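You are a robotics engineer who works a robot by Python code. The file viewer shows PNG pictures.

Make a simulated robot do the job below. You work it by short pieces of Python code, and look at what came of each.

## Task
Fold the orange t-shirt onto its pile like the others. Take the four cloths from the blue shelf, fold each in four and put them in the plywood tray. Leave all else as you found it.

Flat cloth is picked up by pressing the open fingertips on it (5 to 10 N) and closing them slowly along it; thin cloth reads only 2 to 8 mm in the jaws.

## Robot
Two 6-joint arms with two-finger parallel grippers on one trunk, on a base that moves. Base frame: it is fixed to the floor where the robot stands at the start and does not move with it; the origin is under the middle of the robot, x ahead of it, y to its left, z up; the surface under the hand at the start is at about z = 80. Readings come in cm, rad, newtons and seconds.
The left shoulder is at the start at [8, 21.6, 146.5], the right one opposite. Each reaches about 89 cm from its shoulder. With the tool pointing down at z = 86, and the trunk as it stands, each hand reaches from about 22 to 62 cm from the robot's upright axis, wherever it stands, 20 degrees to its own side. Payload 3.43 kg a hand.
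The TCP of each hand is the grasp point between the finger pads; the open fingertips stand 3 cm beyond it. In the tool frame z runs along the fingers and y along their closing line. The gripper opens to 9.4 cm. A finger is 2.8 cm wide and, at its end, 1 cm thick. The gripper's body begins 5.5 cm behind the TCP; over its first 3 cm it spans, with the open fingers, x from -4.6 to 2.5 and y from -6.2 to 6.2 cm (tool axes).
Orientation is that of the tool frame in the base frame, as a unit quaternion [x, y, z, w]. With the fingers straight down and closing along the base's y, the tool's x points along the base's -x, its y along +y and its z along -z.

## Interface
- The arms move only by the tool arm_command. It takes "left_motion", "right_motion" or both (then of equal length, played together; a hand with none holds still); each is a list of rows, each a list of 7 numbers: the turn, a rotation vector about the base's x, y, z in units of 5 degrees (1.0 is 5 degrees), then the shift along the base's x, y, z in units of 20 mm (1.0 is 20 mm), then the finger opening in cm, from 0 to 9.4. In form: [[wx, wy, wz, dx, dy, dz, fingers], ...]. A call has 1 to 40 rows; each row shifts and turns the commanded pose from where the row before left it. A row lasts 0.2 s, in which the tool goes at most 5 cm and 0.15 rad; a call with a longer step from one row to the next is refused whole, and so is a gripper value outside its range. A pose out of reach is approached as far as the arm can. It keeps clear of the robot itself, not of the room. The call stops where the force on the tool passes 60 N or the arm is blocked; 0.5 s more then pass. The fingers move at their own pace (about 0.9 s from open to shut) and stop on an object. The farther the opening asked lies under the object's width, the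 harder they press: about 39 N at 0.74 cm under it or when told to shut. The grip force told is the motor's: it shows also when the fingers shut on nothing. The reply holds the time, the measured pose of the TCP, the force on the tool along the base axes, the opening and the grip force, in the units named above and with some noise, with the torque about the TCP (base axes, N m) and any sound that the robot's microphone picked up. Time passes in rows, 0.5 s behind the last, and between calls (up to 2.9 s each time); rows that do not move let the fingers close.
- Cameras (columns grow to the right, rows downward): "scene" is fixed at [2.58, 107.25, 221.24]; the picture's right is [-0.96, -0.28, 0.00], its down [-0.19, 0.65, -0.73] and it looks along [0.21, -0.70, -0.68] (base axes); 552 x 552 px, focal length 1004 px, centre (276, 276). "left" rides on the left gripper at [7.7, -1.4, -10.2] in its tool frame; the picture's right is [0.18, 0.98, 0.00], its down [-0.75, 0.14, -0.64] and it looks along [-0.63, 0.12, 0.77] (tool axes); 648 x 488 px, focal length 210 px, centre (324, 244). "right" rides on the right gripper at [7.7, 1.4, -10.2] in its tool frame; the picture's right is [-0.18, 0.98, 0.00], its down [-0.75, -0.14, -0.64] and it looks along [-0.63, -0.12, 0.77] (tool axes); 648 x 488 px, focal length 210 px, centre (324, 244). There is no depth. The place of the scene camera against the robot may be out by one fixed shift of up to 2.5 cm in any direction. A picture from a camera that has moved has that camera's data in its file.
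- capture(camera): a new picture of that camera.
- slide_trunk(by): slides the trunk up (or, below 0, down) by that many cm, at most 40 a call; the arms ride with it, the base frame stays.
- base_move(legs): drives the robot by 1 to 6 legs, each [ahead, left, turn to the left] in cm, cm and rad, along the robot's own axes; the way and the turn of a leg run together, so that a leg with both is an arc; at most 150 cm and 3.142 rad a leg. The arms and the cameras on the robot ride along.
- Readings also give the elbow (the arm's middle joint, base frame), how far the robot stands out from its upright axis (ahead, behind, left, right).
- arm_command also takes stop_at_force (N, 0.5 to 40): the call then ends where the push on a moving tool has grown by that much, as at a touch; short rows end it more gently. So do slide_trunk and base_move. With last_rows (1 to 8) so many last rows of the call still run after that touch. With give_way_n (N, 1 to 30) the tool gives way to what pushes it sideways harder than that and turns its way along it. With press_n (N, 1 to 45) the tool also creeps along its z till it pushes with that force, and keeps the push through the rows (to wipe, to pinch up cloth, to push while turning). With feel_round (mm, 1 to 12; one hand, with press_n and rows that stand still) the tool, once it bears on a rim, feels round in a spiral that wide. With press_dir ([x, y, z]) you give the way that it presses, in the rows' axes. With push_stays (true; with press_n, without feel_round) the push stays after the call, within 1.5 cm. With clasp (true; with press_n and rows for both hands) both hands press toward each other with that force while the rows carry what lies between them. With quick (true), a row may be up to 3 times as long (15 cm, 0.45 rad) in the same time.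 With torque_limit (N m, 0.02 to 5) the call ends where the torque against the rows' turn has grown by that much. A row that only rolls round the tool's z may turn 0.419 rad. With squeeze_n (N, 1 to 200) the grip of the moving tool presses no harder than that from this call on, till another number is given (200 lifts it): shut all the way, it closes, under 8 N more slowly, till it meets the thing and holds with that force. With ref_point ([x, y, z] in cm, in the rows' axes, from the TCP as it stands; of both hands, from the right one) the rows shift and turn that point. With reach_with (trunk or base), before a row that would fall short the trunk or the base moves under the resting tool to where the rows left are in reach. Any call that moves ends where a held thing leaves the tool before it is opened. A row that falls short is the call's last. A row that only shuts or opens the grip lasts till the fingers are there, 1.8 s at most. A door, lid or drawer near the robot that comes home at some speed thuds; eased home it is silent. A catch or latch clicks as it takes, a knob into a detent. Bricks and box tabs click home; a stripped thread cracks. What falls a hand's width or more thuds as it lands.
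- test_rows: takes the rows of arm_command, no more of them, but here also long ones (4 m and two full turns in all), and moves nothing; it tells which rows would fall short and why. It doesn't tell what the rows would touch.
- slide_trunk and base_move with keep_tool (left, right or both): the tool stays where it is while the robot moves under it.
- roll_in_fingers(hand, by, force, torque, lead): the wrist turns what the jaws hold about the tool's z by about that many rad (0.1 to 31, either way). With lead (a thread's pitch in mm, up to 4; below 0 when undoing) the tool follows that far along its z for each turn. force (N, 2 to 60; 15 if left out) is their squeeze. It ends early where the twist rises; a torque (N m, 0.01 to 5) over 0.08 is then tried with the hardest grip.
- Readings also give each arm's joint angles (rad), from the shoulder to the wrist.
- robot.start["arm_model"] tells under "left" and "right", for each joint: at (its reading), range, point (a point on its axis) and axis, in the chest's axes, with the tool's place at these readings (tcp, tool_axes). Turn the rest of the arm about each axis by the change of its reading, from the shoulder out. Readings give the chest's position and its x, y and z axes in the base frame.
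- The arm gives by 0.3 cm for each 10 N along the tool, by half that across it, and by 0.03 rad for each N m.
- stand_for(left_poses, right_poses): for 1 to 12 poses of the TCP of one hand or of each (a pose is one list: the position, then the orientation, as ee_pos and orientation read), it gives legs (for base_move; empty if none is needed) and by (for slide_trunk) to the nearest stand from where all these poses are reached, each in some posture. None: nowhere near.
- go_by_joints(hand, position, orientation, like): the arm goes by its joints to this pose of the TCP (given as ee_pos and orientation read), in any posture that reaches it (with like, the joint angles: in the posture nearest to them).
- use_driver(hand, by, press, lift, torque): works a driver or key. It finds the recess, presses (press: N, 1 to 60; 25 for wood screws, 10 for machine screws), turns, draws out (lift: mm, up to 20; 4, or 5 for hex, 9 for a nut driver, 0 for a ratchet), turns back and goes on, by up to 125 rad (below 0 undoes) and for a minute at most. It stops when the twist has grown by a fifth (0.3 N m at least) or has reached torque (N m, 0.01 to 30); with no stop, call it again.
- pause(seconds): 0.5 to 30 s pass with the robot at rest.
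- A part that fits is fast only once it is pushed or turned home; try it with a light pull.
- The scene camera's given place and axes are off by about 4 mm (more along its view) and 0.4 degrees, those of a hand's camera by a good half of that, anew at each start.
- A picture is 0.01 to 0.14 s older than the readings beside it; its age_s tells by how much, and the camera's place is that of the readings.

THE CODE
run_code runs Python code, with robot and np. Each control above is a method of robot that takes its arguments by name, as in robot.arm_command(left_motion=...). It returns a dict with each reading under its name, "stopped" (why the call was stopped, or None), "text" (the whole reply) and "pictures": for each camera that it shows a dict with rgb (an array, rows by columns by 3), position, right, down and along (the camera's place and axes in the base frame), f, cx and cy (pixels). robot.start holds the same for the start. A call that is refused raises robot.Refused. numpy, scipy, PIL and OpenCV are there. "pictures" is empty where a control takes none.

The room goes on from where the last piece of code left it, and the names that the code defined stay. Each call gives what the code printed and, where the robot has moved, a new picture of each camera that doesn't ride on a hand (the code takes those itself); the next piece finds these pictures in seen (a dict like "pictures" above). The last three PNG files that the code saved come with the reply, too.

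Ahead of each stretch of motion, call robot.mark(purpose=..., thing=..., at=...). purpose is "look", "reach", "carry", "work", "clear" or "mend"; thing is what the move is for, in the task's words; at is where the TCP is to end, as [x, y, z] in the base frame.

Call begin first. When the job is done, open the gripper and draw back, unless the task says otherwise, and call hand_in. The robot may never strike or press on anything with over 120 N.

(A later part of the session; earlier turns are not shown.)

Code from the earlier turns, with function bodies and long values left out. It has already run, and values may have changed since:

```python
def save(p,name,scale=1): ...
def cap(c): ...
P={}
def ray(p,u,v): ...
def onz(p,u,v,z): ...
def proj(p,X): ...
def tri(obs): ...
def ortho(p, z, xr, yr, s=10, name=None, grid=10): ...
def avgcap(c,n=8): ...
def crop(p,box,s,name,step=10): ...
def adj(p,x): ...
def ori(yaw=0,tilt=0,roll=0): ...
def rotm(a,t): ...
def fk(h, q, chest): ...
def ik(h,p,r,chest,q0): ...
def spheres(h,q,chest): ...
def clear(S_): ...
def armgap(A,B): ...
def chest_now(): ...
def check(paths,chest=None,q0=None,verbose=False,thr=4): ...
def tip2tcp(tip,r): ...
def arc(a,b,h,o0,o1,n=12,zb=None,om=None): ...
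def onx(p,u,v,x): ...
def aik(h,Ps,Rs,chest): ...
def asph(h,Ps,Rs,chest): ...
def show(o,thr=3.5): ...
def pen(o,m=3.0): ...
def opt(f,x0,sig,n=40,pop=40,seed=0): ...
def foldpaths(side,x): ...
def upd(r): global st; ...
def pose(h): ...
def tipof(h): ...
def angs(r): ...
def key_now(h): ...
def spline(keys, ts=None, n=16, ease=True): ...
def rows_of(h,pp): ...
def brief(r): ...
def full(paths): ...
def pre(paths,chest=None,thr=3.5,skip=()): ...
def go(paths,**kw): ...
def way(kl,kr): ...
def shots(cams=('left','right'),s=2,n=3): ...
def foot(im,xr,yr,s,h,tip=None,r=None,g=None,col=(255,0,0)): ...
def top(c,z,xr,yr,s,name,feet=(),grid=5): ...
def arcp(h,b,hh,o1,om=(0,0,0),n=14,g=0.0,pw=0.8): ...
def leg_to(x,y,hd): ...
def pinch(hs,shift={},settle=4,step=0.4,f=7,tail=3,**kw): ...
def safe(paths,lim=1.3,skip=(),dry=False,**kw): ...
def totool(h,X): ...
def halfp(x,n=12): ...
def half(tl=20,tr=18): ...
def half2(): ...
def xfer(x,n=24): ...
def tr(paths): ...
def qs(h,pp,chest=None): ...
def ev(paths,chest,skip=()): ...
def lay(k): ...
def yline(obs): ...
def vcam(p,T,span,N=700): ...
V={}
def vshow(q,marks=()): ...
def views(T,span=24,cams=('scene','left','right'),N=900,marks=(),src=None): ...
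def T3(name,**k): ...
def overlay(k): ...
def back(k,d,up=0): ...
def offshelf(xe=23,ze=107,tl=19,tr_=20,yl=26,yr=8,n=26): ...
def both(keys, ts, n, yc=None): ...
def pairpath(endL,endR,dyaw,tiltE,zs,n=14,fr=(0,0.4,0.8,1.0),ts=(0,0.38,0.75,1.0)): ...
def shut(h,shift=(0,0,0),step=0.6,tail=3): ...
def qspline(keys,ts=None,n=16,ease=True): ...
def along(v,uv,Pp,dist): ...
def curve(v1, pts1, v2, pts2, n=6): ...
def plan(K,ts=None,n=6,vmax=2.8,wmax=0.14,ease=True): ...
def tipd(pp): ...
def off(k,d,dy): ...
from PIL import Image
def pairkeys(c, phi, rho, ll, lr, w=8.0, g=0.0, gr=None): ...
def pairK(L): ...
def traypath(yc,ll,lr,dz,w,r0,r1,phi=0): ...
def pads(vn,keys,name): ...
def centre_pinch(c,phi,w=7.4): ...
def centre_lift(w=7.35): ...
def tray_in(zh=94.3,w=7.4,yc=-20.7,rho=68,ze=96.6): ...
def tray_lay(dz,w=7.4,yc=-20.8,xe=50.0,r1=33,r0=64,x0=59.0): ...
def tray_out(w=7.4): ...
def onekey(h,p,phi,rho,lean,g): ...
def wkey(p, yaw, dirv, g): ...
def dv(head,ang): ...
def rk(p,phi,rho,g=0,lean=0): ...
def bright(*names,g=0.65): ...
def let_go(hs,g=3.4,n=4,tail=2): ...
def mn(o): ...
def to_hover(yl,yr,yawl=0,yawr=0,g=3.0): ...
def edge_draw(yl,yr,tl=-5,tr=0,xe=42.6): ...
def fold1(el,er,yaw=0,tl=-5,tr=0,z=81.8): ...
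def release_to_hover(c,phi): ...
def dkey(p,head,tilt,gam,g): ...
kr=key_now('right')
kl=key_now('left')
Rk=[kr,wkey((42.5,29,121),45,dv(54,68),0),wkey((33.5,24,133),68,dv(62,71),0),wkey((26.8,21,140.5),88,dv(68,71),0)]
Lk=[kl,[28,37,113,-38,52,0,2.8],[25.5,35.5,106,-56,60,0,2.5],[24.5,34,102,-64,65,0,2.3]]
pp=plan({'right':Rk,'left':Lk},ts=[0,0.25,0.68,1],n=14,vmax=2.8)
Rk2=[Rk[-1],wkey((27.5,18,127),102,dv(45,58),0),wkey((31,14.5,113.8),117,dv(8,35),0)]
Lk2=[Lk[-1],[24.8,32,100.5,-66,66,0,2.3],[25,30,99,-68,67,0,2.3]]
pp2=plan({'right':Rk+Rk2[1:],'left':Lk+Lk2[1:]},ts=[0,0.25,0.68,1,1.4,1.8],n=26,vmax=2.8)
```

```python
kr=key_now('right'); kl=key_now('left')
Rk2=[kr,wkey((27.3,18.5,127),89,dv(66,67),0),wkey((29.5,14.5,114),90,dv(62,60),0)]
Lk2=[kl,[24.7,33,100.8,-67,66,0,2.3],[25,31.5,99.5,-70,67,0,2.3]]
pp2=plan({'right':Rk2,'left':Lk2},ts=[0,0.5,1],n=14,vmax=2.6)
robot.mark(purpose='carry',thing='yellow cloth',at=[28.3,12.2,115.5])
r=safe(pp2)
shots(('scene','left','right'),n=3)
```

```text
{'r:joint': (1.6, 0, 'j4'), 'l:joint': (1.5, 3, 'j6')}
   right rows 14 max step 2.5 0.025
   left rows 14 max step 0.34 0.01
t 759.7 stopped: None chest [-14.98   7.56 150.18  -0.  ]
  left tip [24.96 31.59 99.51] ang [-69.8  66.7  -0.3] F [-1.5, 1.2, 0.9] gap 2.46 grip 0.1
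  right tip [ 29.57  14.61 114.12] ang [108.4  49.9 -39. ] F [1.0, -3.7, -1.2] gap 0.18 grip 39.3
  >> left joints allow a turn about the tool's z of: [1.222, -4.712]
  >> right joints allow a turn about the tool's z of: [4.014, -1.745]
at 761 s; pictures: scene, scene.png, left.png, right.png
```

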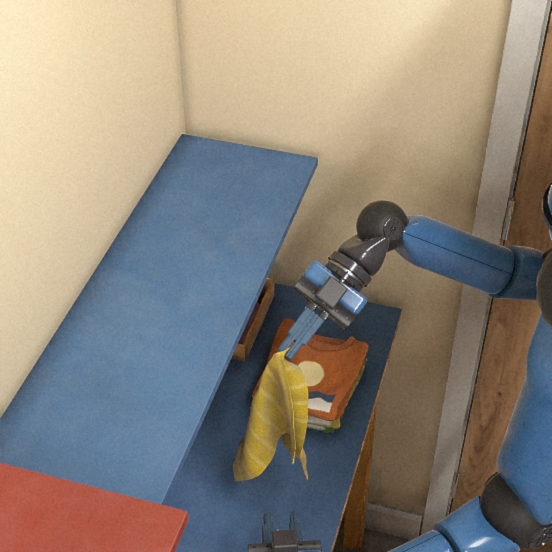

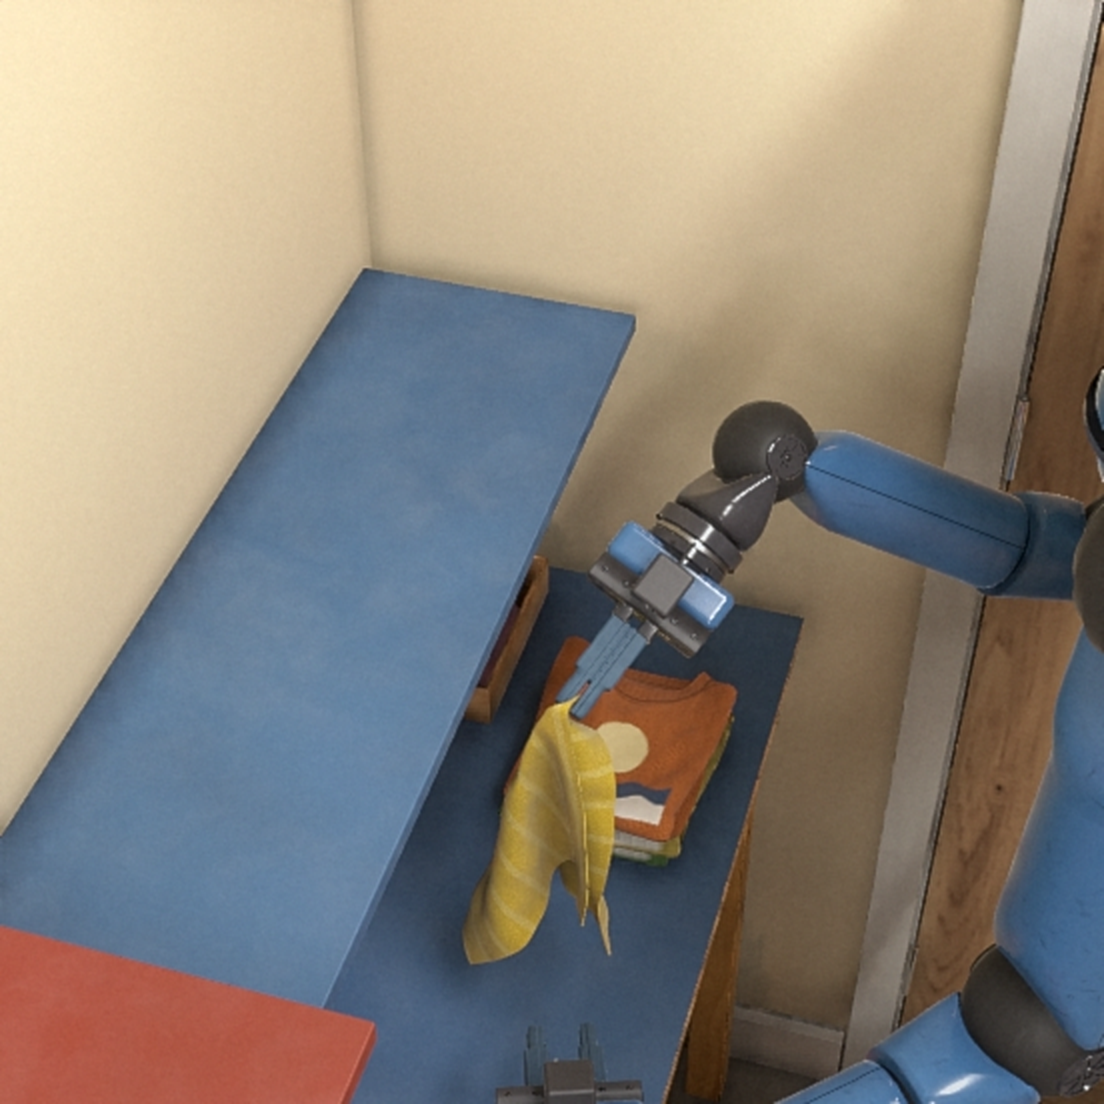

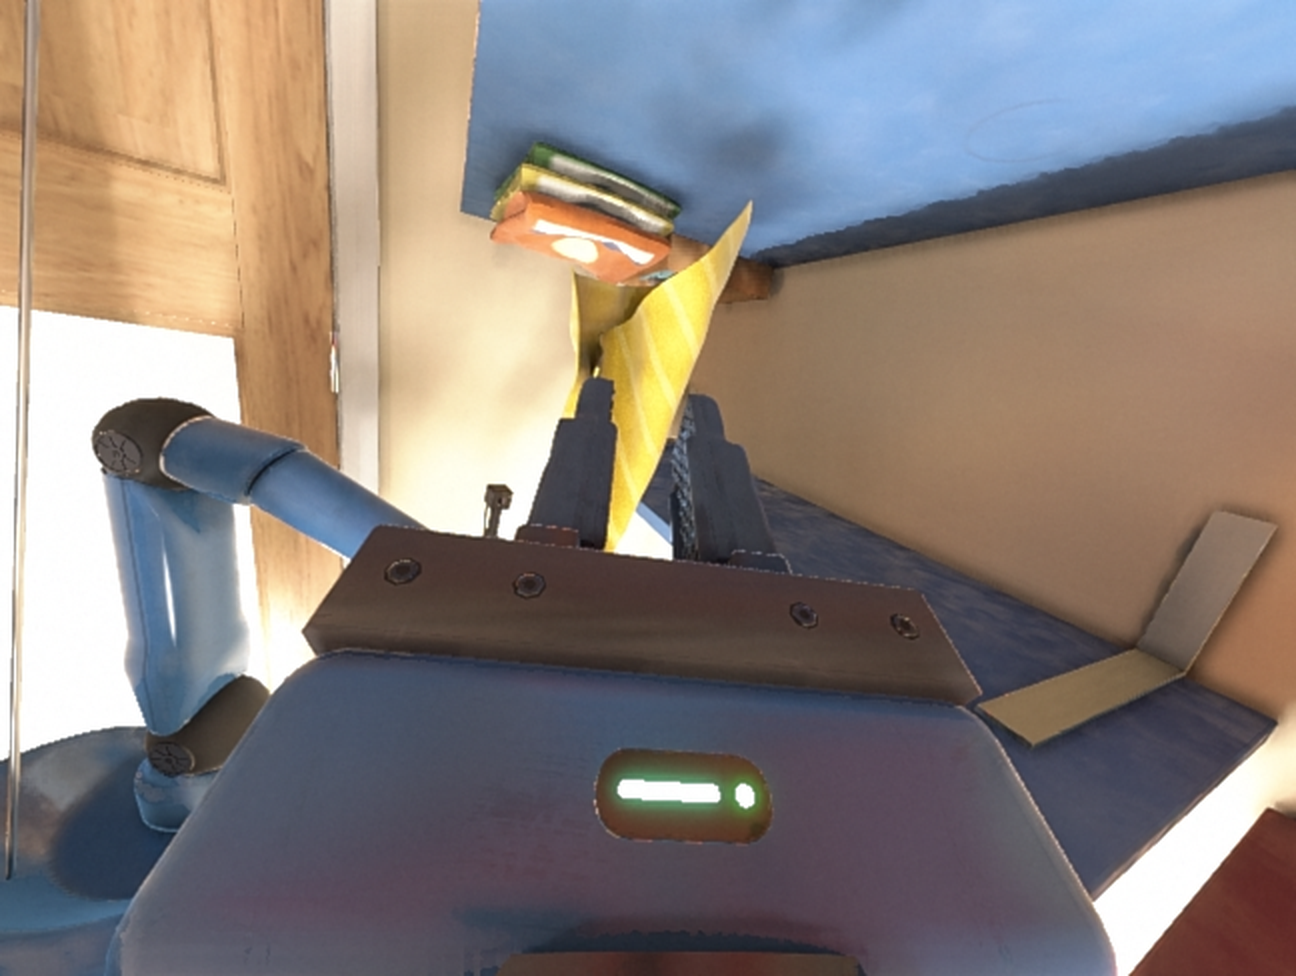

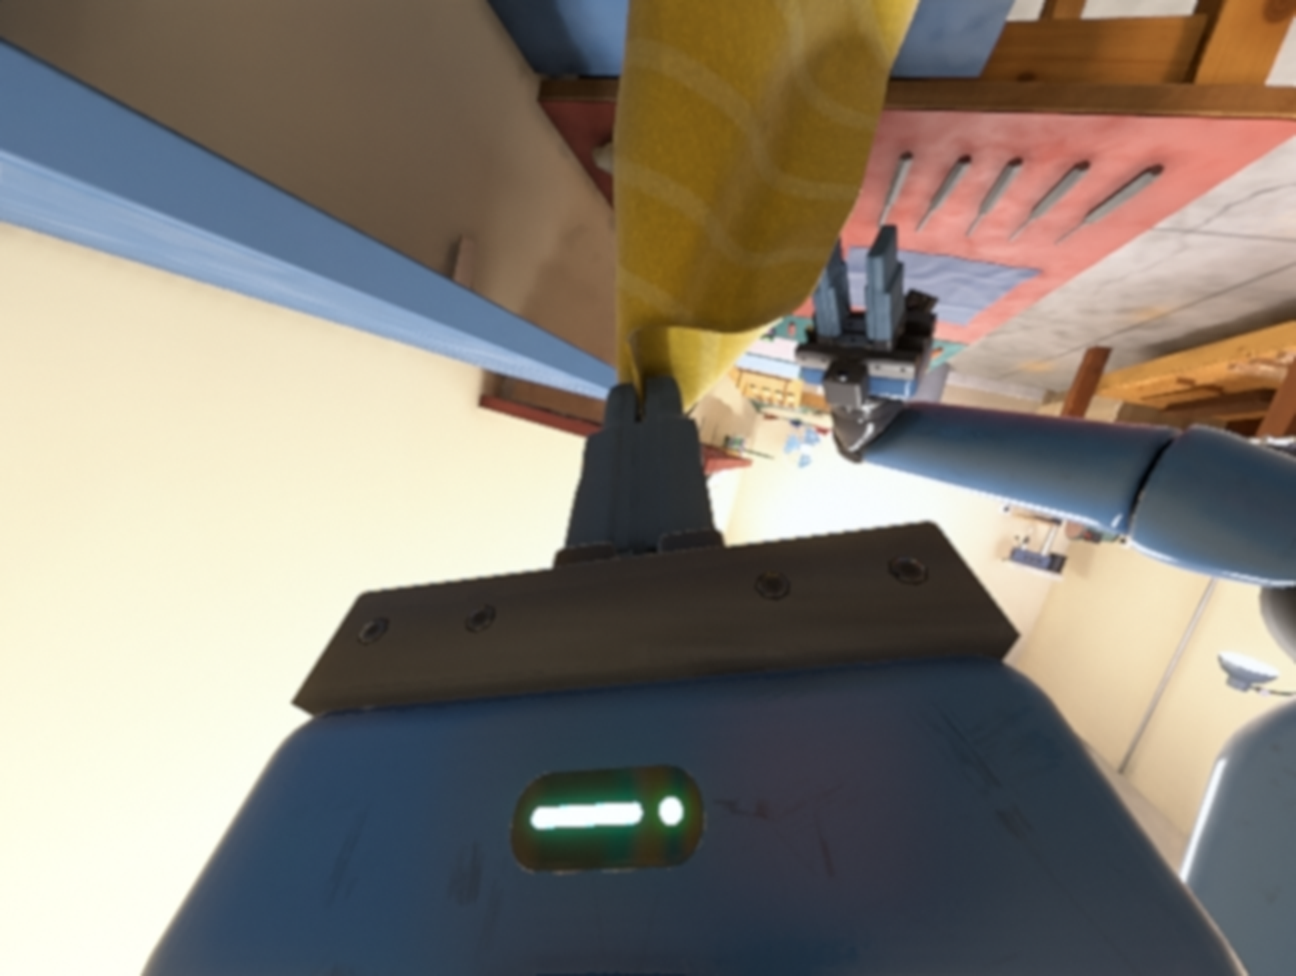

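```python
shots(('scene','left','right'),n=5)
views(np.array([27.5,16,95]),span=26,cams=('scene','left'))
```

```text
at 761 s; pictures: right.png, a.png, b.png
```

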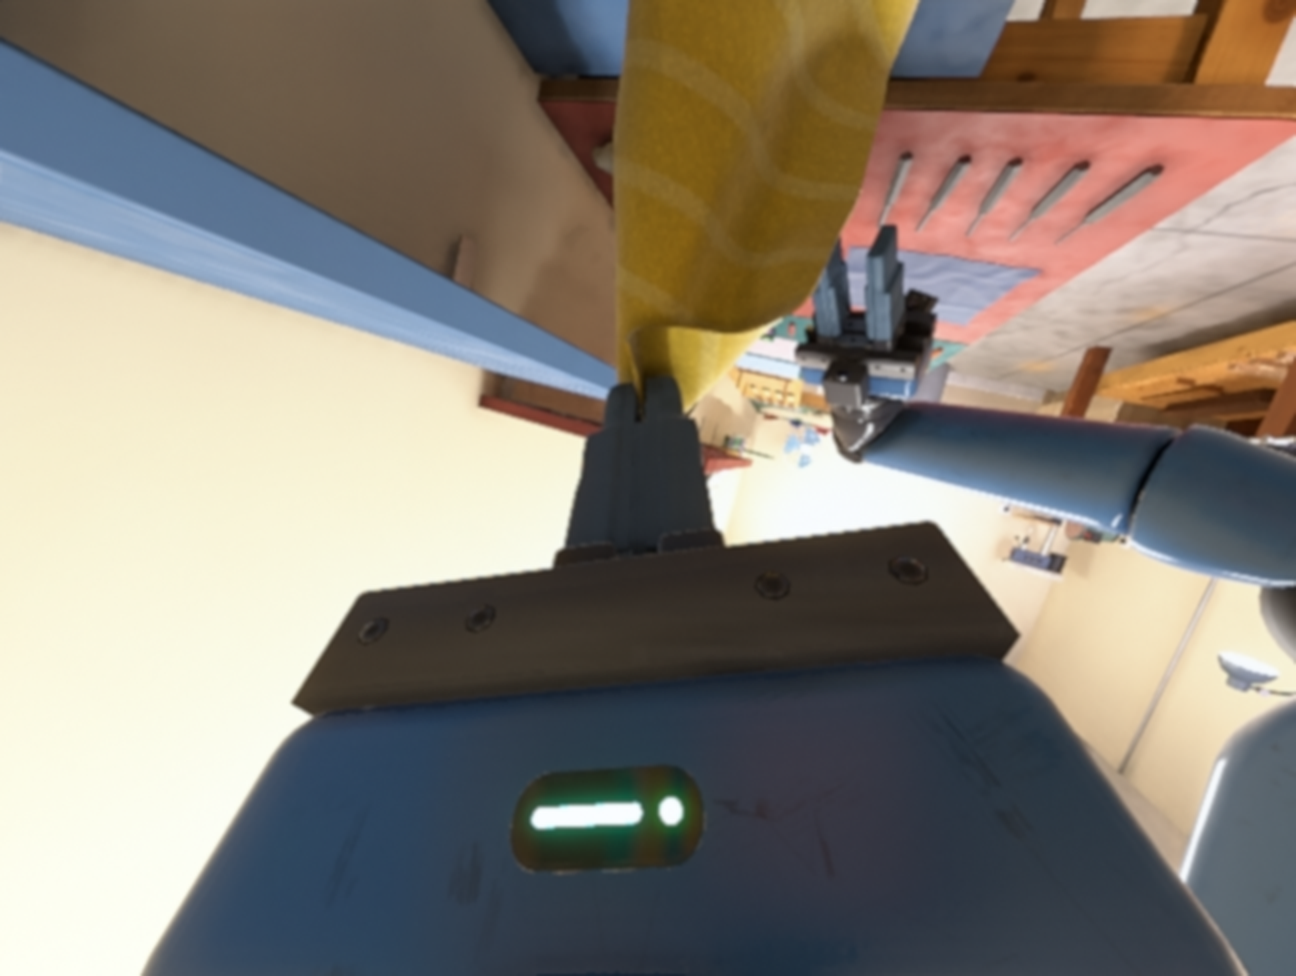

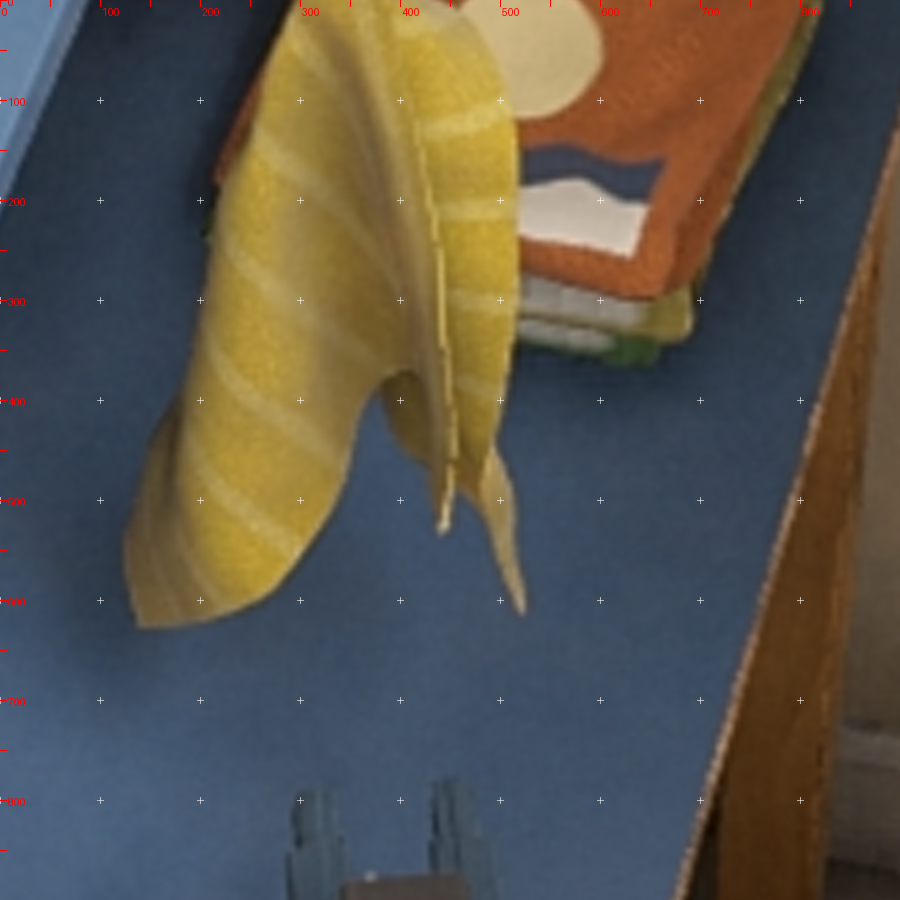

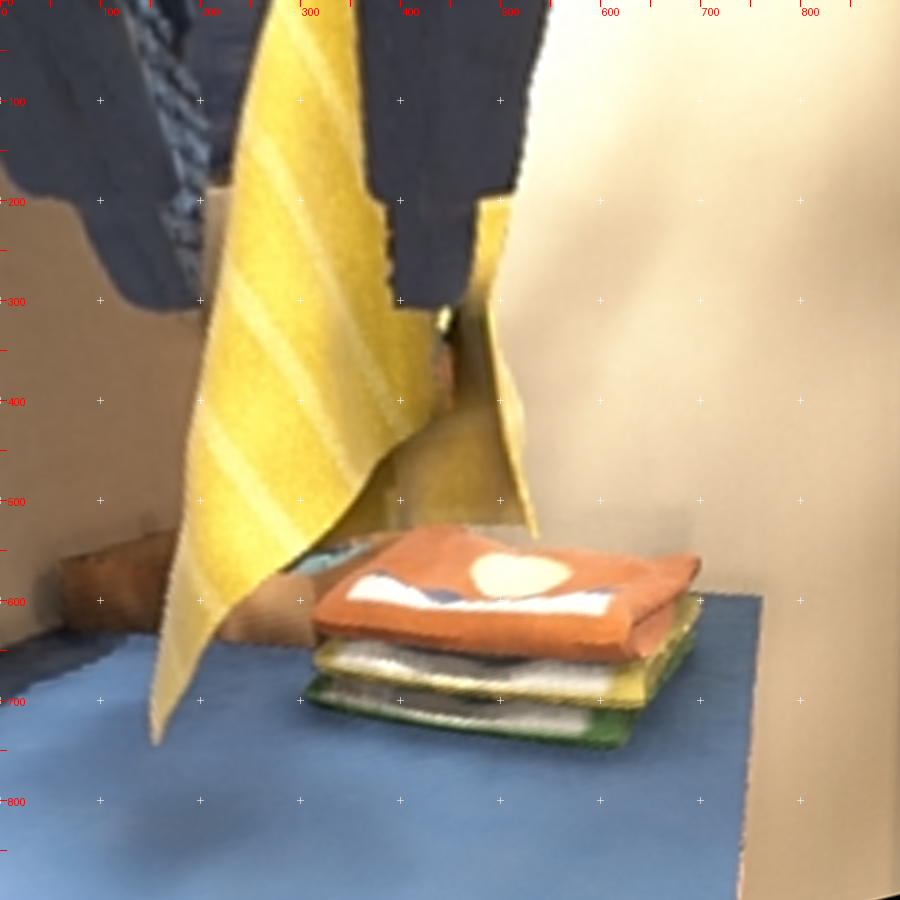

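```python
A=T3('far',s=(138,627),l=(155,745))
B=T3('cross',s=(524,612),l=(535,537))
C=T3('hem',s=(443,535),l=(442,335))
tp=np.array(key_now('right')[:3])
for X in (A,B,C): print(np.linalg.norm(X-tp).round(1))
print(P['scene']['position'],P['left']['position'])
```

```text
far [36.5  18.   85.88] [[7.4, -3.5], [-8.2, 2.6]]
cross [24.22 19.79 93.24] [[3.0, 0.1], [-3.5, -0.1]]
hem [26.2  21.25 98.19] [[4.1, -0.2], [-4.8, 0.2]]
29.3
22.2
17.6
[  3.17907981 108.31692177 219.90017081] [18.45 45.39 97.67]
at 761 s; pictures: none, as the robot has not moved
```

```python
hem_s=[(443,535),(450,490),(453,450),(449,390),(445,330),(440,270),(434,210),(424,165),(412,120),(398,70),(385,20)]
curve(P['right'],[(443,40),(450,20),(457,1)],V['s'],hem_s,n=3)
curve(P['right'],[(350,200),(368,178),(385,161)],V['s'],hem_s+[(375,-20),(365,-60),(360,-100)],n=3)
im=Image.fromarray(P['right']['rgb'].astype(np.uint8)).crop((290,0,490,220)).resize((800,880),Image.BICUBIC); im.save('c.png')
```

```text
[443.  40.] [443. 535.] [25.83 21.05 97.83] 26.5
   [450.  20.] [443. 535.] [25.87 20.4  96.93] 33.4
   [457.   1.] [443. 535.] [25.89 19.81 96.12] 40.4
   [350. 200.] [399.  75.] [ 28.51  17.44 112.67] 1.2
   [367. 180.] [419. 146.] [ 27.79  18.06 110.71] 0.9
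   [385. 161.] [437. 242.] [ 26.93  19.43 108.6 ] 0.7
at 761 s; pictures: c.png
```

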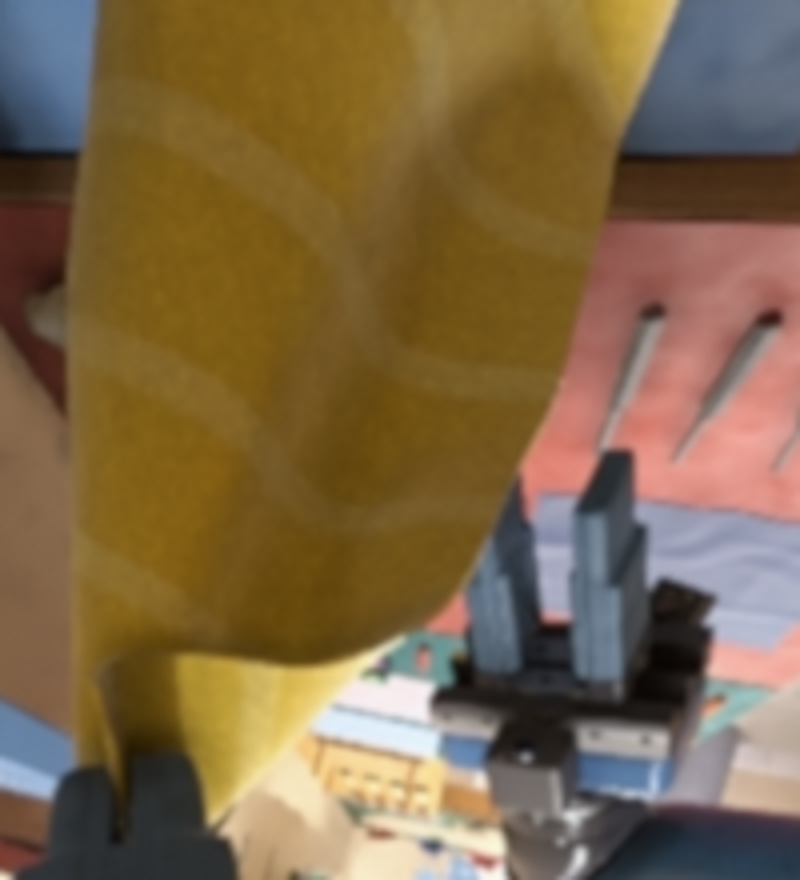

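```python
GL=[27.24,19.52,100.2,-66,83,0,2.2]
kl=key_now('left')
pre_=back(GL,5.0)
pp=plan({'left':[kl,pre_]},n=6,vmax=2.0,wmax=0.08)
ppall=plan({'left':[kl,pre_,GL]},n=10)
safe(ppall,dry=True)
robot.mark(purpose='reach',thing='yellow cloth, second corner',at=list(np.round(back(GL,3)[:3],1)))
r=safe(pp)
shots(('scene','left','right'),n=4)
views(np.array([26.5,20.5,99]),span=16,cams=('scene','left'))
pads('s',[GL],'a.png'); pads('l',[GL],'b.png')
```

```text
{'l:joint': (1.8, 0, 'j6')}
   left rows 10 max step 1.74 0.079
ok (dry)
{'l:joint': (1.8, 0, 'j6')}
   left rows 6 max step 1.58 0.062
t 762.4 stopped: None chest [-14.99   7.55 150.18  -0.  ]
  left tip [ 25.19  23.99 100.8 ] ang [-65.5  83.1  -0.4] F [-1.3, 1.7, 1.2] gap 2.16 grip 0.0
  right tip [ 29.55  14.55 114.07] ang [108.4  50.  -38.9] F [1.2, -3.7, -1.3] gap 0.18 grip 38.8
  >> left joints allow a turn about the tool's z of: [1.047, -4.712]
at 762 s; pictures: scene, right.png, a.png, b.png
```

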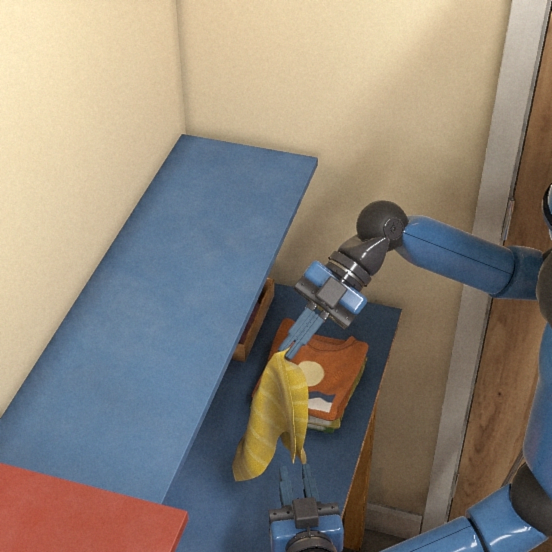

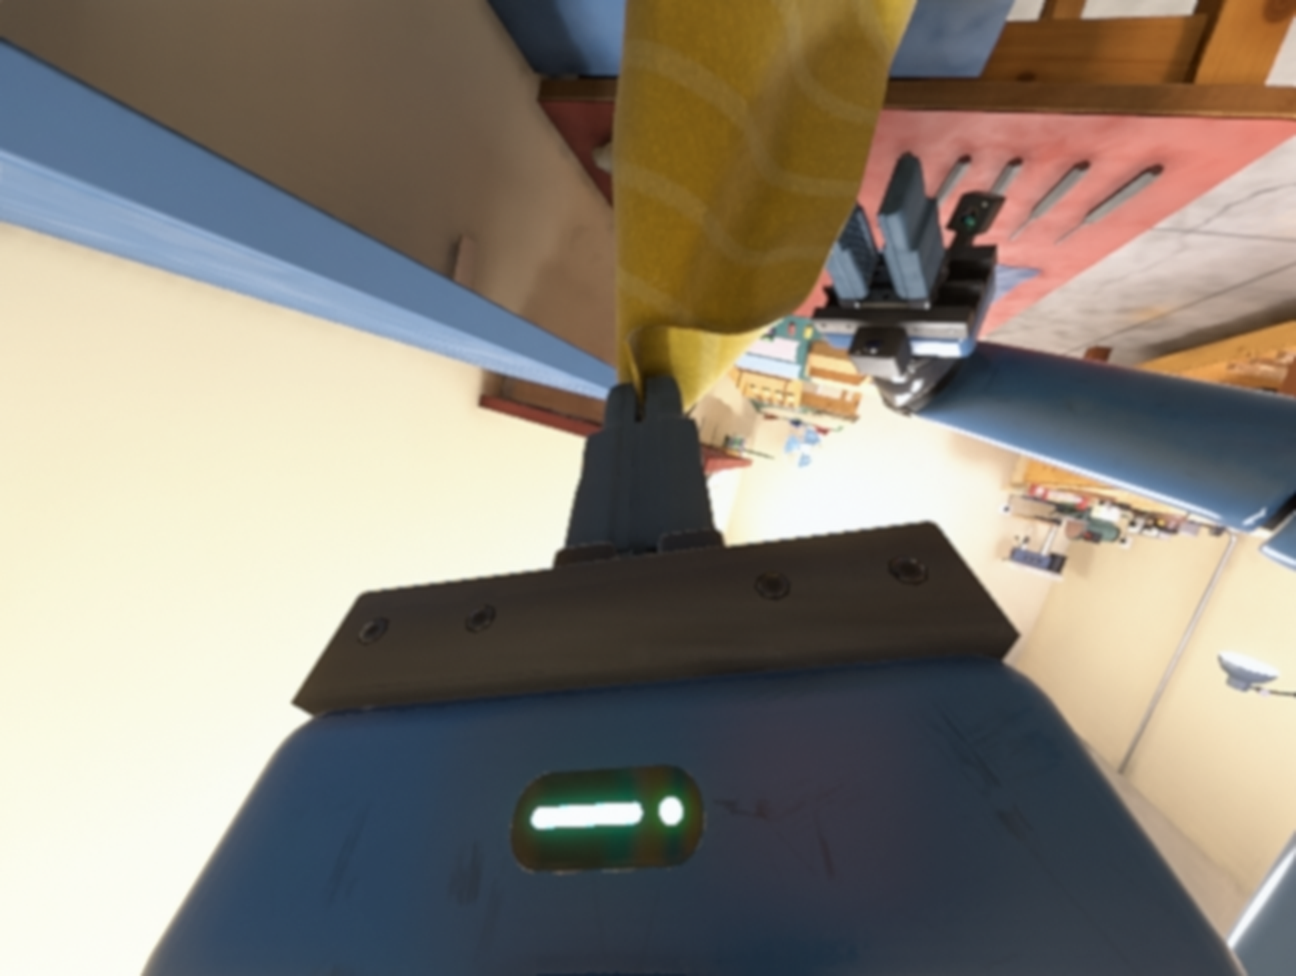

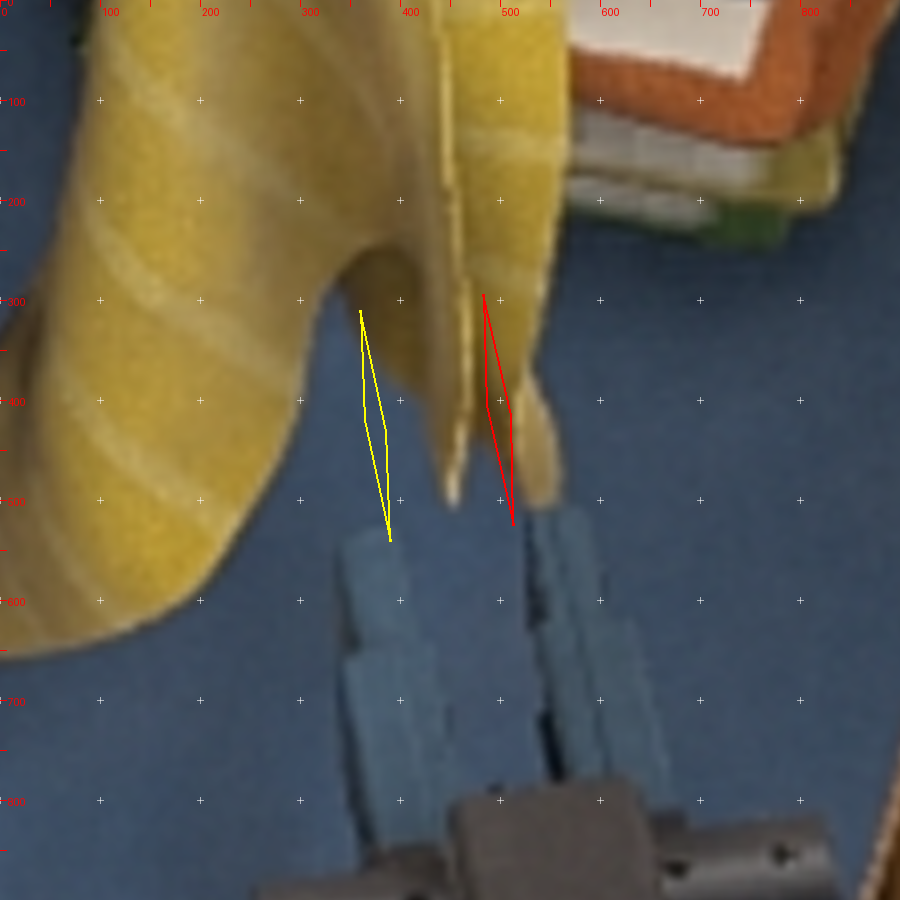

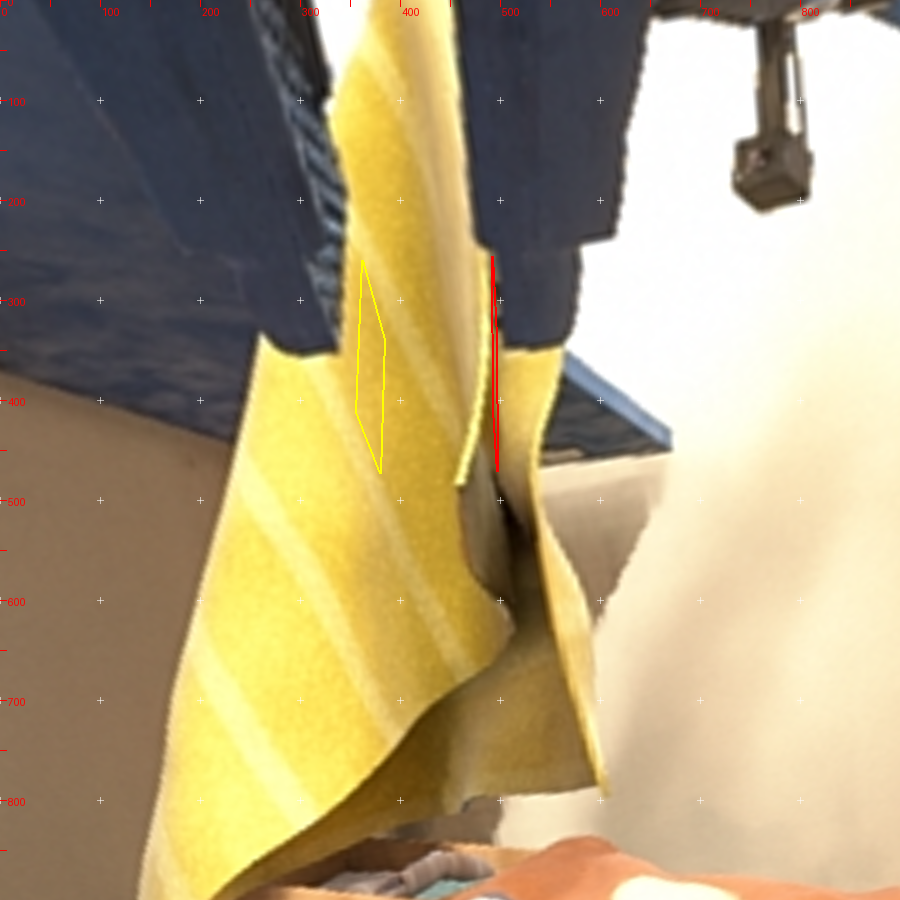

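```python
C=T3('hem corner',s=(453,506),l=(459,486))
curve(V['l'],[(459,486),(474,420),(482,360),(486,300),(486,255)],V['s'],[(453,506),(462,440),(466,380),(467,300),(461,250),(452,150),(445,60)],n=5)
print('cross')
curve(V['l'],[(556,370),(542,420),(535,470),(541,530),(552,590),(572,680)],V['s'],[(566,150),(562,220),(548,290),(532,360),(518,410),(515,450),(525,500)],n=6)
Rg=ori(*GL[3:6]); print(Rg.inv().apply(C-np.array(GL[:3])).round(2))
```

```text
hem corner [26.18 21.05 98.2 ] [[6.7, -1.6], [-7.1, 1.0]]
   [459. 486.] [458. 467.] [26.39 20.36 98.36] 0.6
   [472. 429.] [465. 399.] [26.44 19.74 99.55] 0.6
   [480. 371.] [467. 325.] [ 26.56  19.11 100.87] 0.0
   [485. 313.] [456. 196.] [ 27.13  17.7  102.65] 0.1
   [486. 255.] [447.  88.] [ 27.54  16.78 104.43] 0.2
cross
   [556. 370.] [546. 297.] [ 25.34  18.22 100.97] 0.6
   [540. 431.] [530. 367.] [25.47 18.8  99.61] 0.6
   [537. 494.] [523. 393.] [25.66 18.55 98.47] 0.6
   [546. 556.] [524. 389.] [25.88 17.66 97.4 ] 0.6
   [558. 618.] [526. 380.] [26.08 16.62 96.27] 0.8
   [572. 680.] [531. 363.] [26.32 15.32 95.07] 0.4
[ 2.21 -0.35 -1.57]
at 762 s; pictures: none, as the robot has not moved
```

```python
GL2=list(GL); GL2[:3]=np.array(GL[:3])+Rg.apply([0,-0.35,0.4])
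kl=key_now('left')
mid=back(GL2,3.2)
pp=plan({'left':[kl,mid,GL2]},ts=[0,0.42,1],n=7,vmax=1.1)
r=safe(pp)
shots(('scene','left','right'),n=4)
views(np.array([26.5,20.5,99.5]),span=14)
bright('c.png')
```

```text
{}
   left rows 7 max step 1.0 0.001
t 764.2 stopped: None chest [-14.98   7.56 150.18  -0.  ]
  left tip [ 27.13  19.03 100.14] ang [-65.3  83.   -0.8] F [-3.4, 0.4, 2.1] gap 2.16 grip 0.1
  right tip [ 29.55  14.55 114.07] ang [108.4  50.  -38.9] F [1.2, -3.7, -1.4] gap 0.18 grip 39.0
  >> left joints allow a turn about the tool's z of: [1.047, -4.712]
at 765 s; pictures: scene, a.png, b.png, c.png
```

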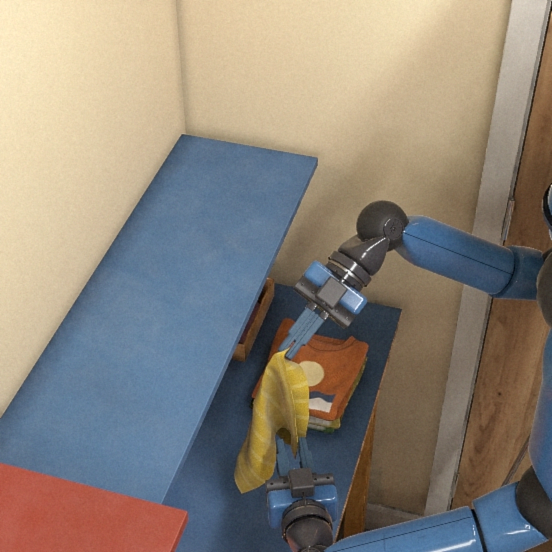

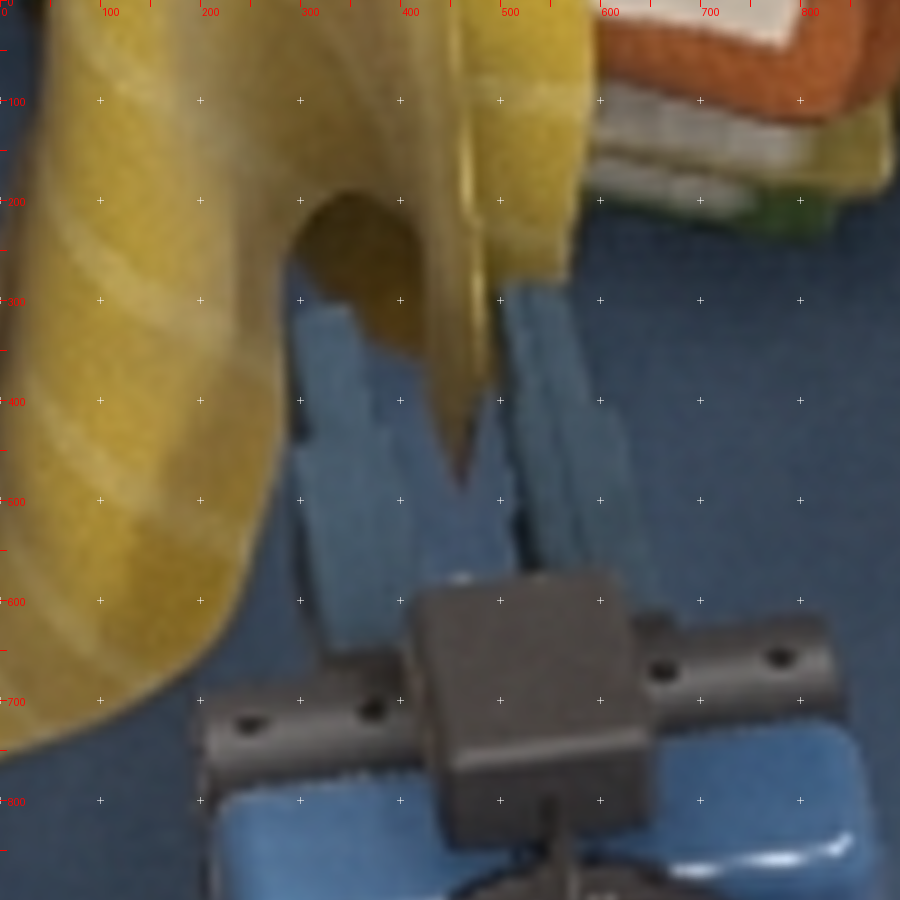

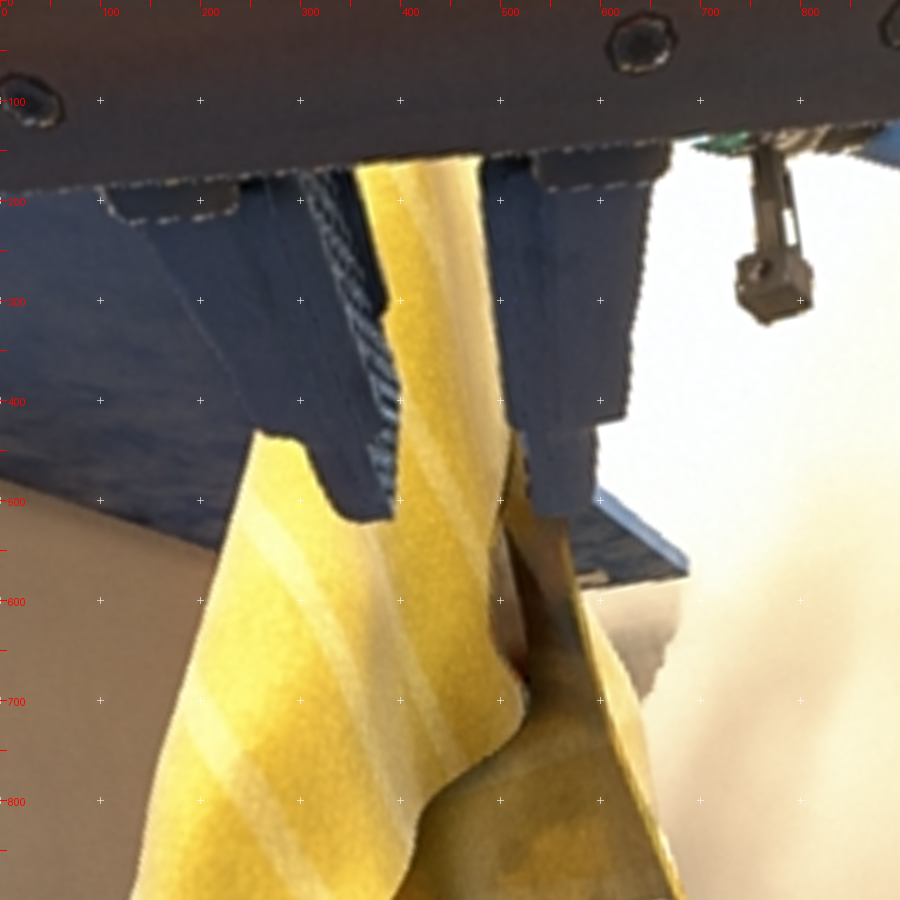

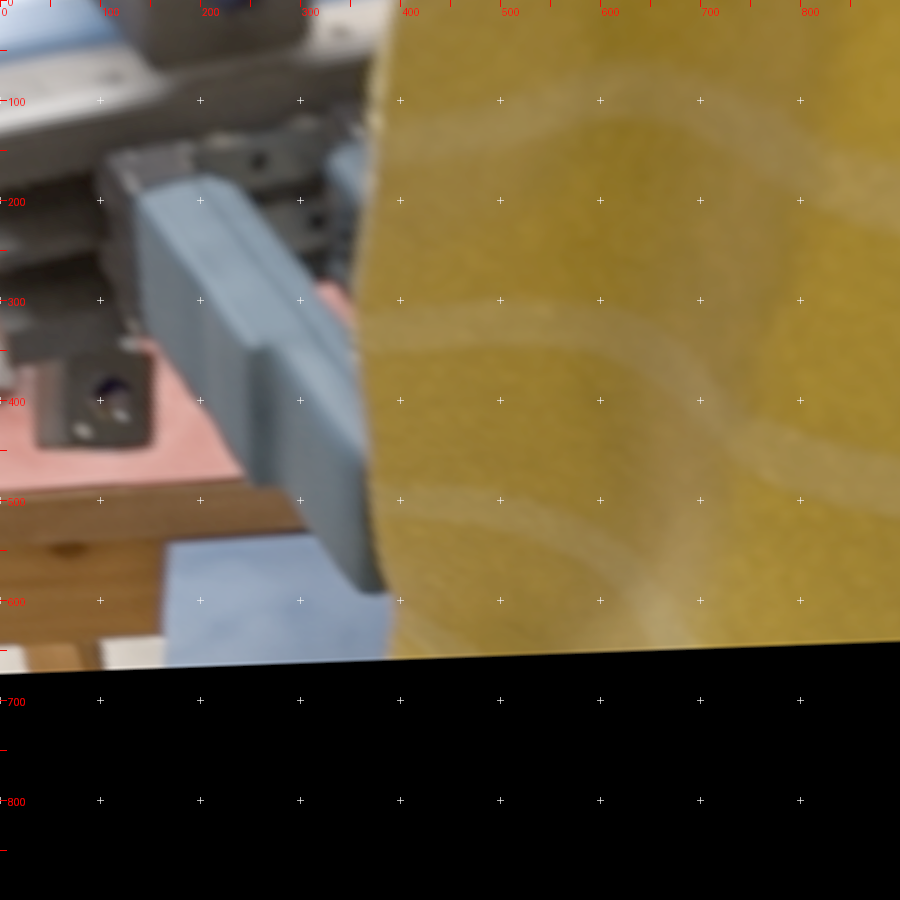

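```python
shots(('scene','left'),n=5)
views(np.array([26.5,20.5,99.2]),span=9,cams=('scene','left'))
k=key_now('left'); k[6]=2.16
pads('s',[k],'a.png'); pads('l',[k],'b.png')
```

```text
at 765 s; pictures: left.png, a.png, b.png
```

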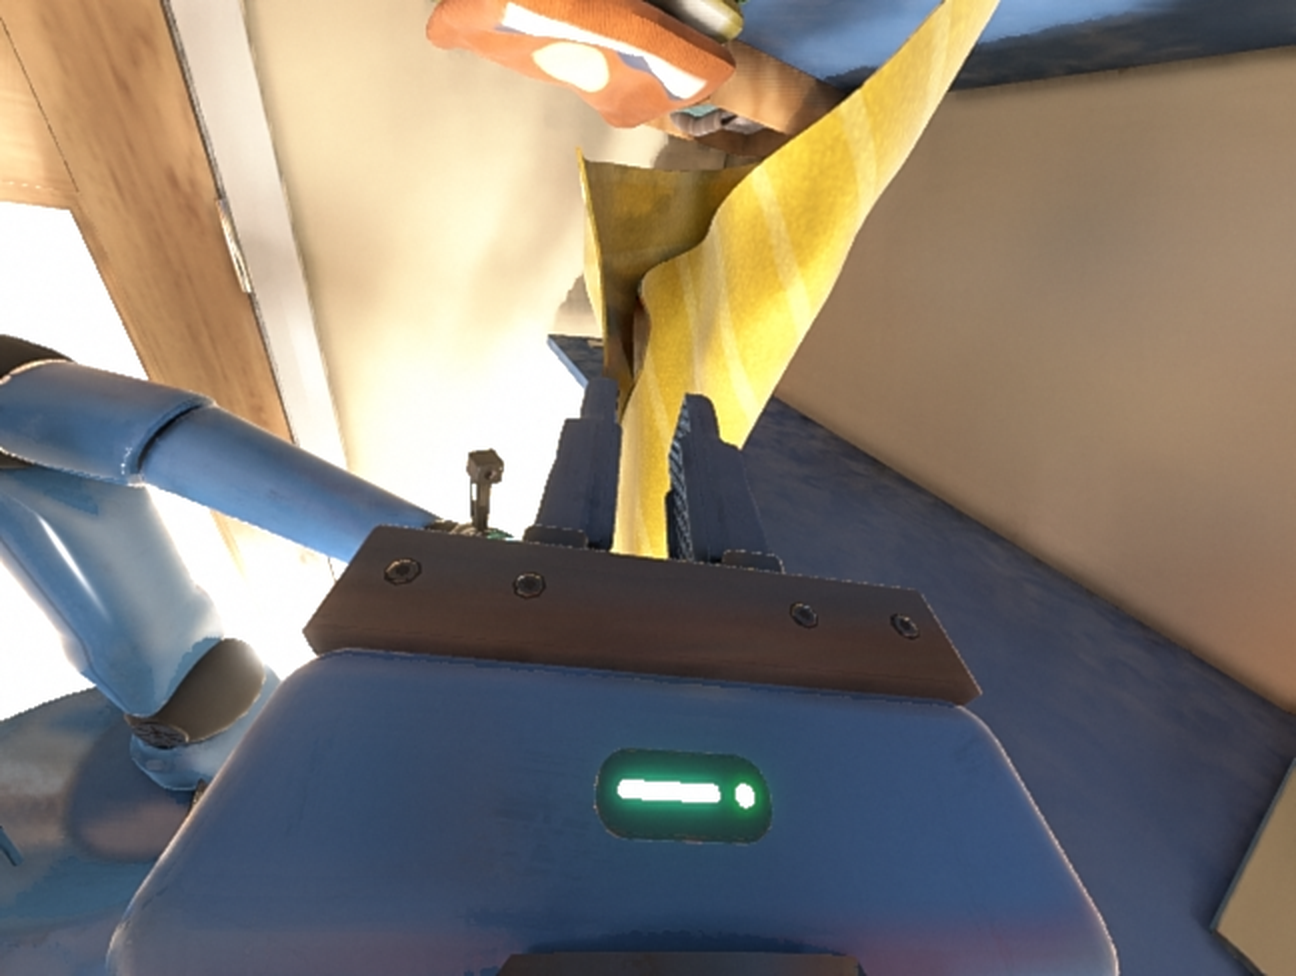

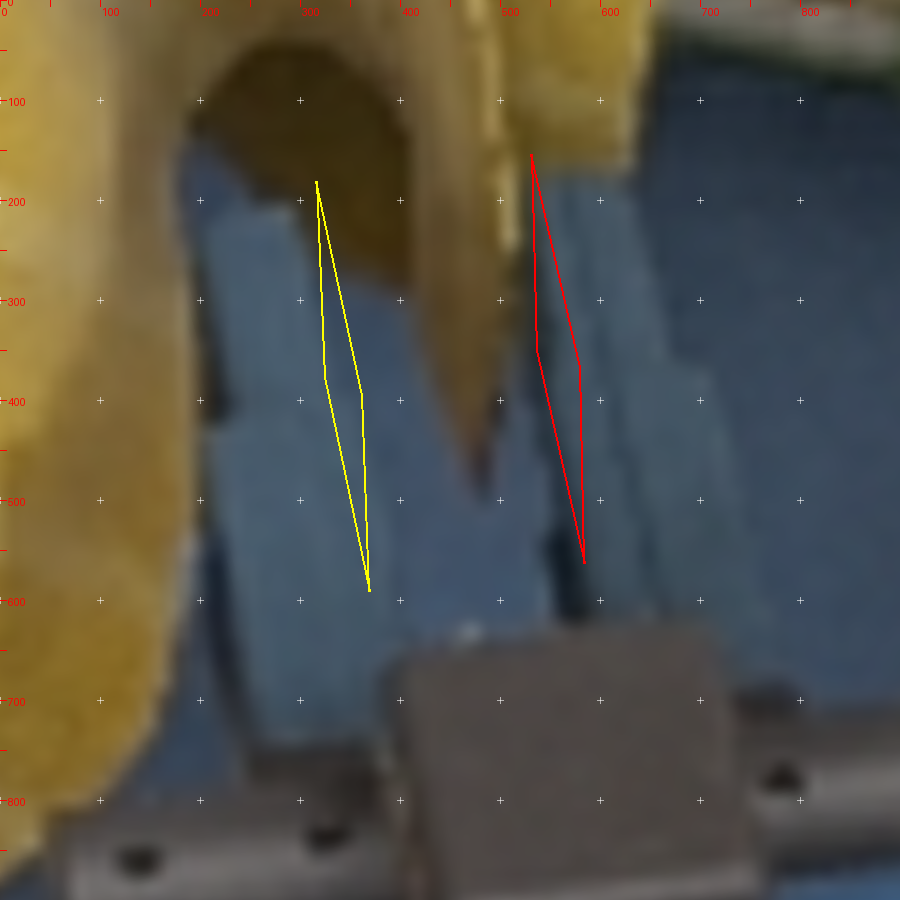

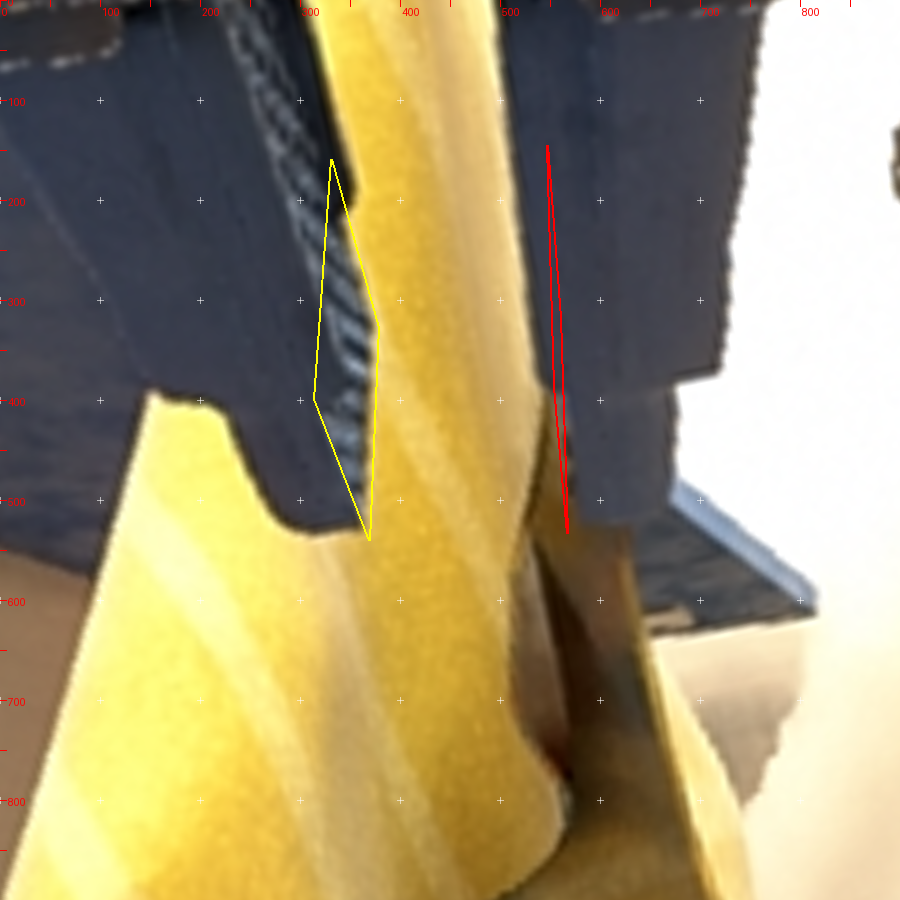

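```python
C=T3('hem corner',s=(482,500),l=(512,565))
k=key_now('left'); Rg=ori(*k[3:6]); print(Rg.inv().apply(C-np.array(k[:3])).round(2))
r=shut('left',shift=Rg.apply([0,-0.4,0.35]))
shots(('scene','left'),n=4)
views(np.array([26.5,20.5,99.2]),span=12,cams=('scene','left'))
```

```text
hem corner [26.15 20.12 98.03] [[11.1, -2.5], [-11.6, 1.8]]
[ 2.27 -0.44 -1.12]
t 765.9 stopped: None chest [-14.99   7.56 150.18  -0.  ]
  left tip [ 26.87  18.52 100.15] ang [-68.   83.1   2. ] F [-2.2, 0.6, 1.5] gap 0.18 grip 38.5
  right tip [ 29.55  14.56 114.07] ang [108.4  50.  -38.9] F [1.3, -3.7, -1.3] gap 0.18 grip 38.9
  >> left joints allow a turn about the tool's z of: [1.047, -4.712]
at 766 s; pictures: scene, left.png, a.png, b.png
```

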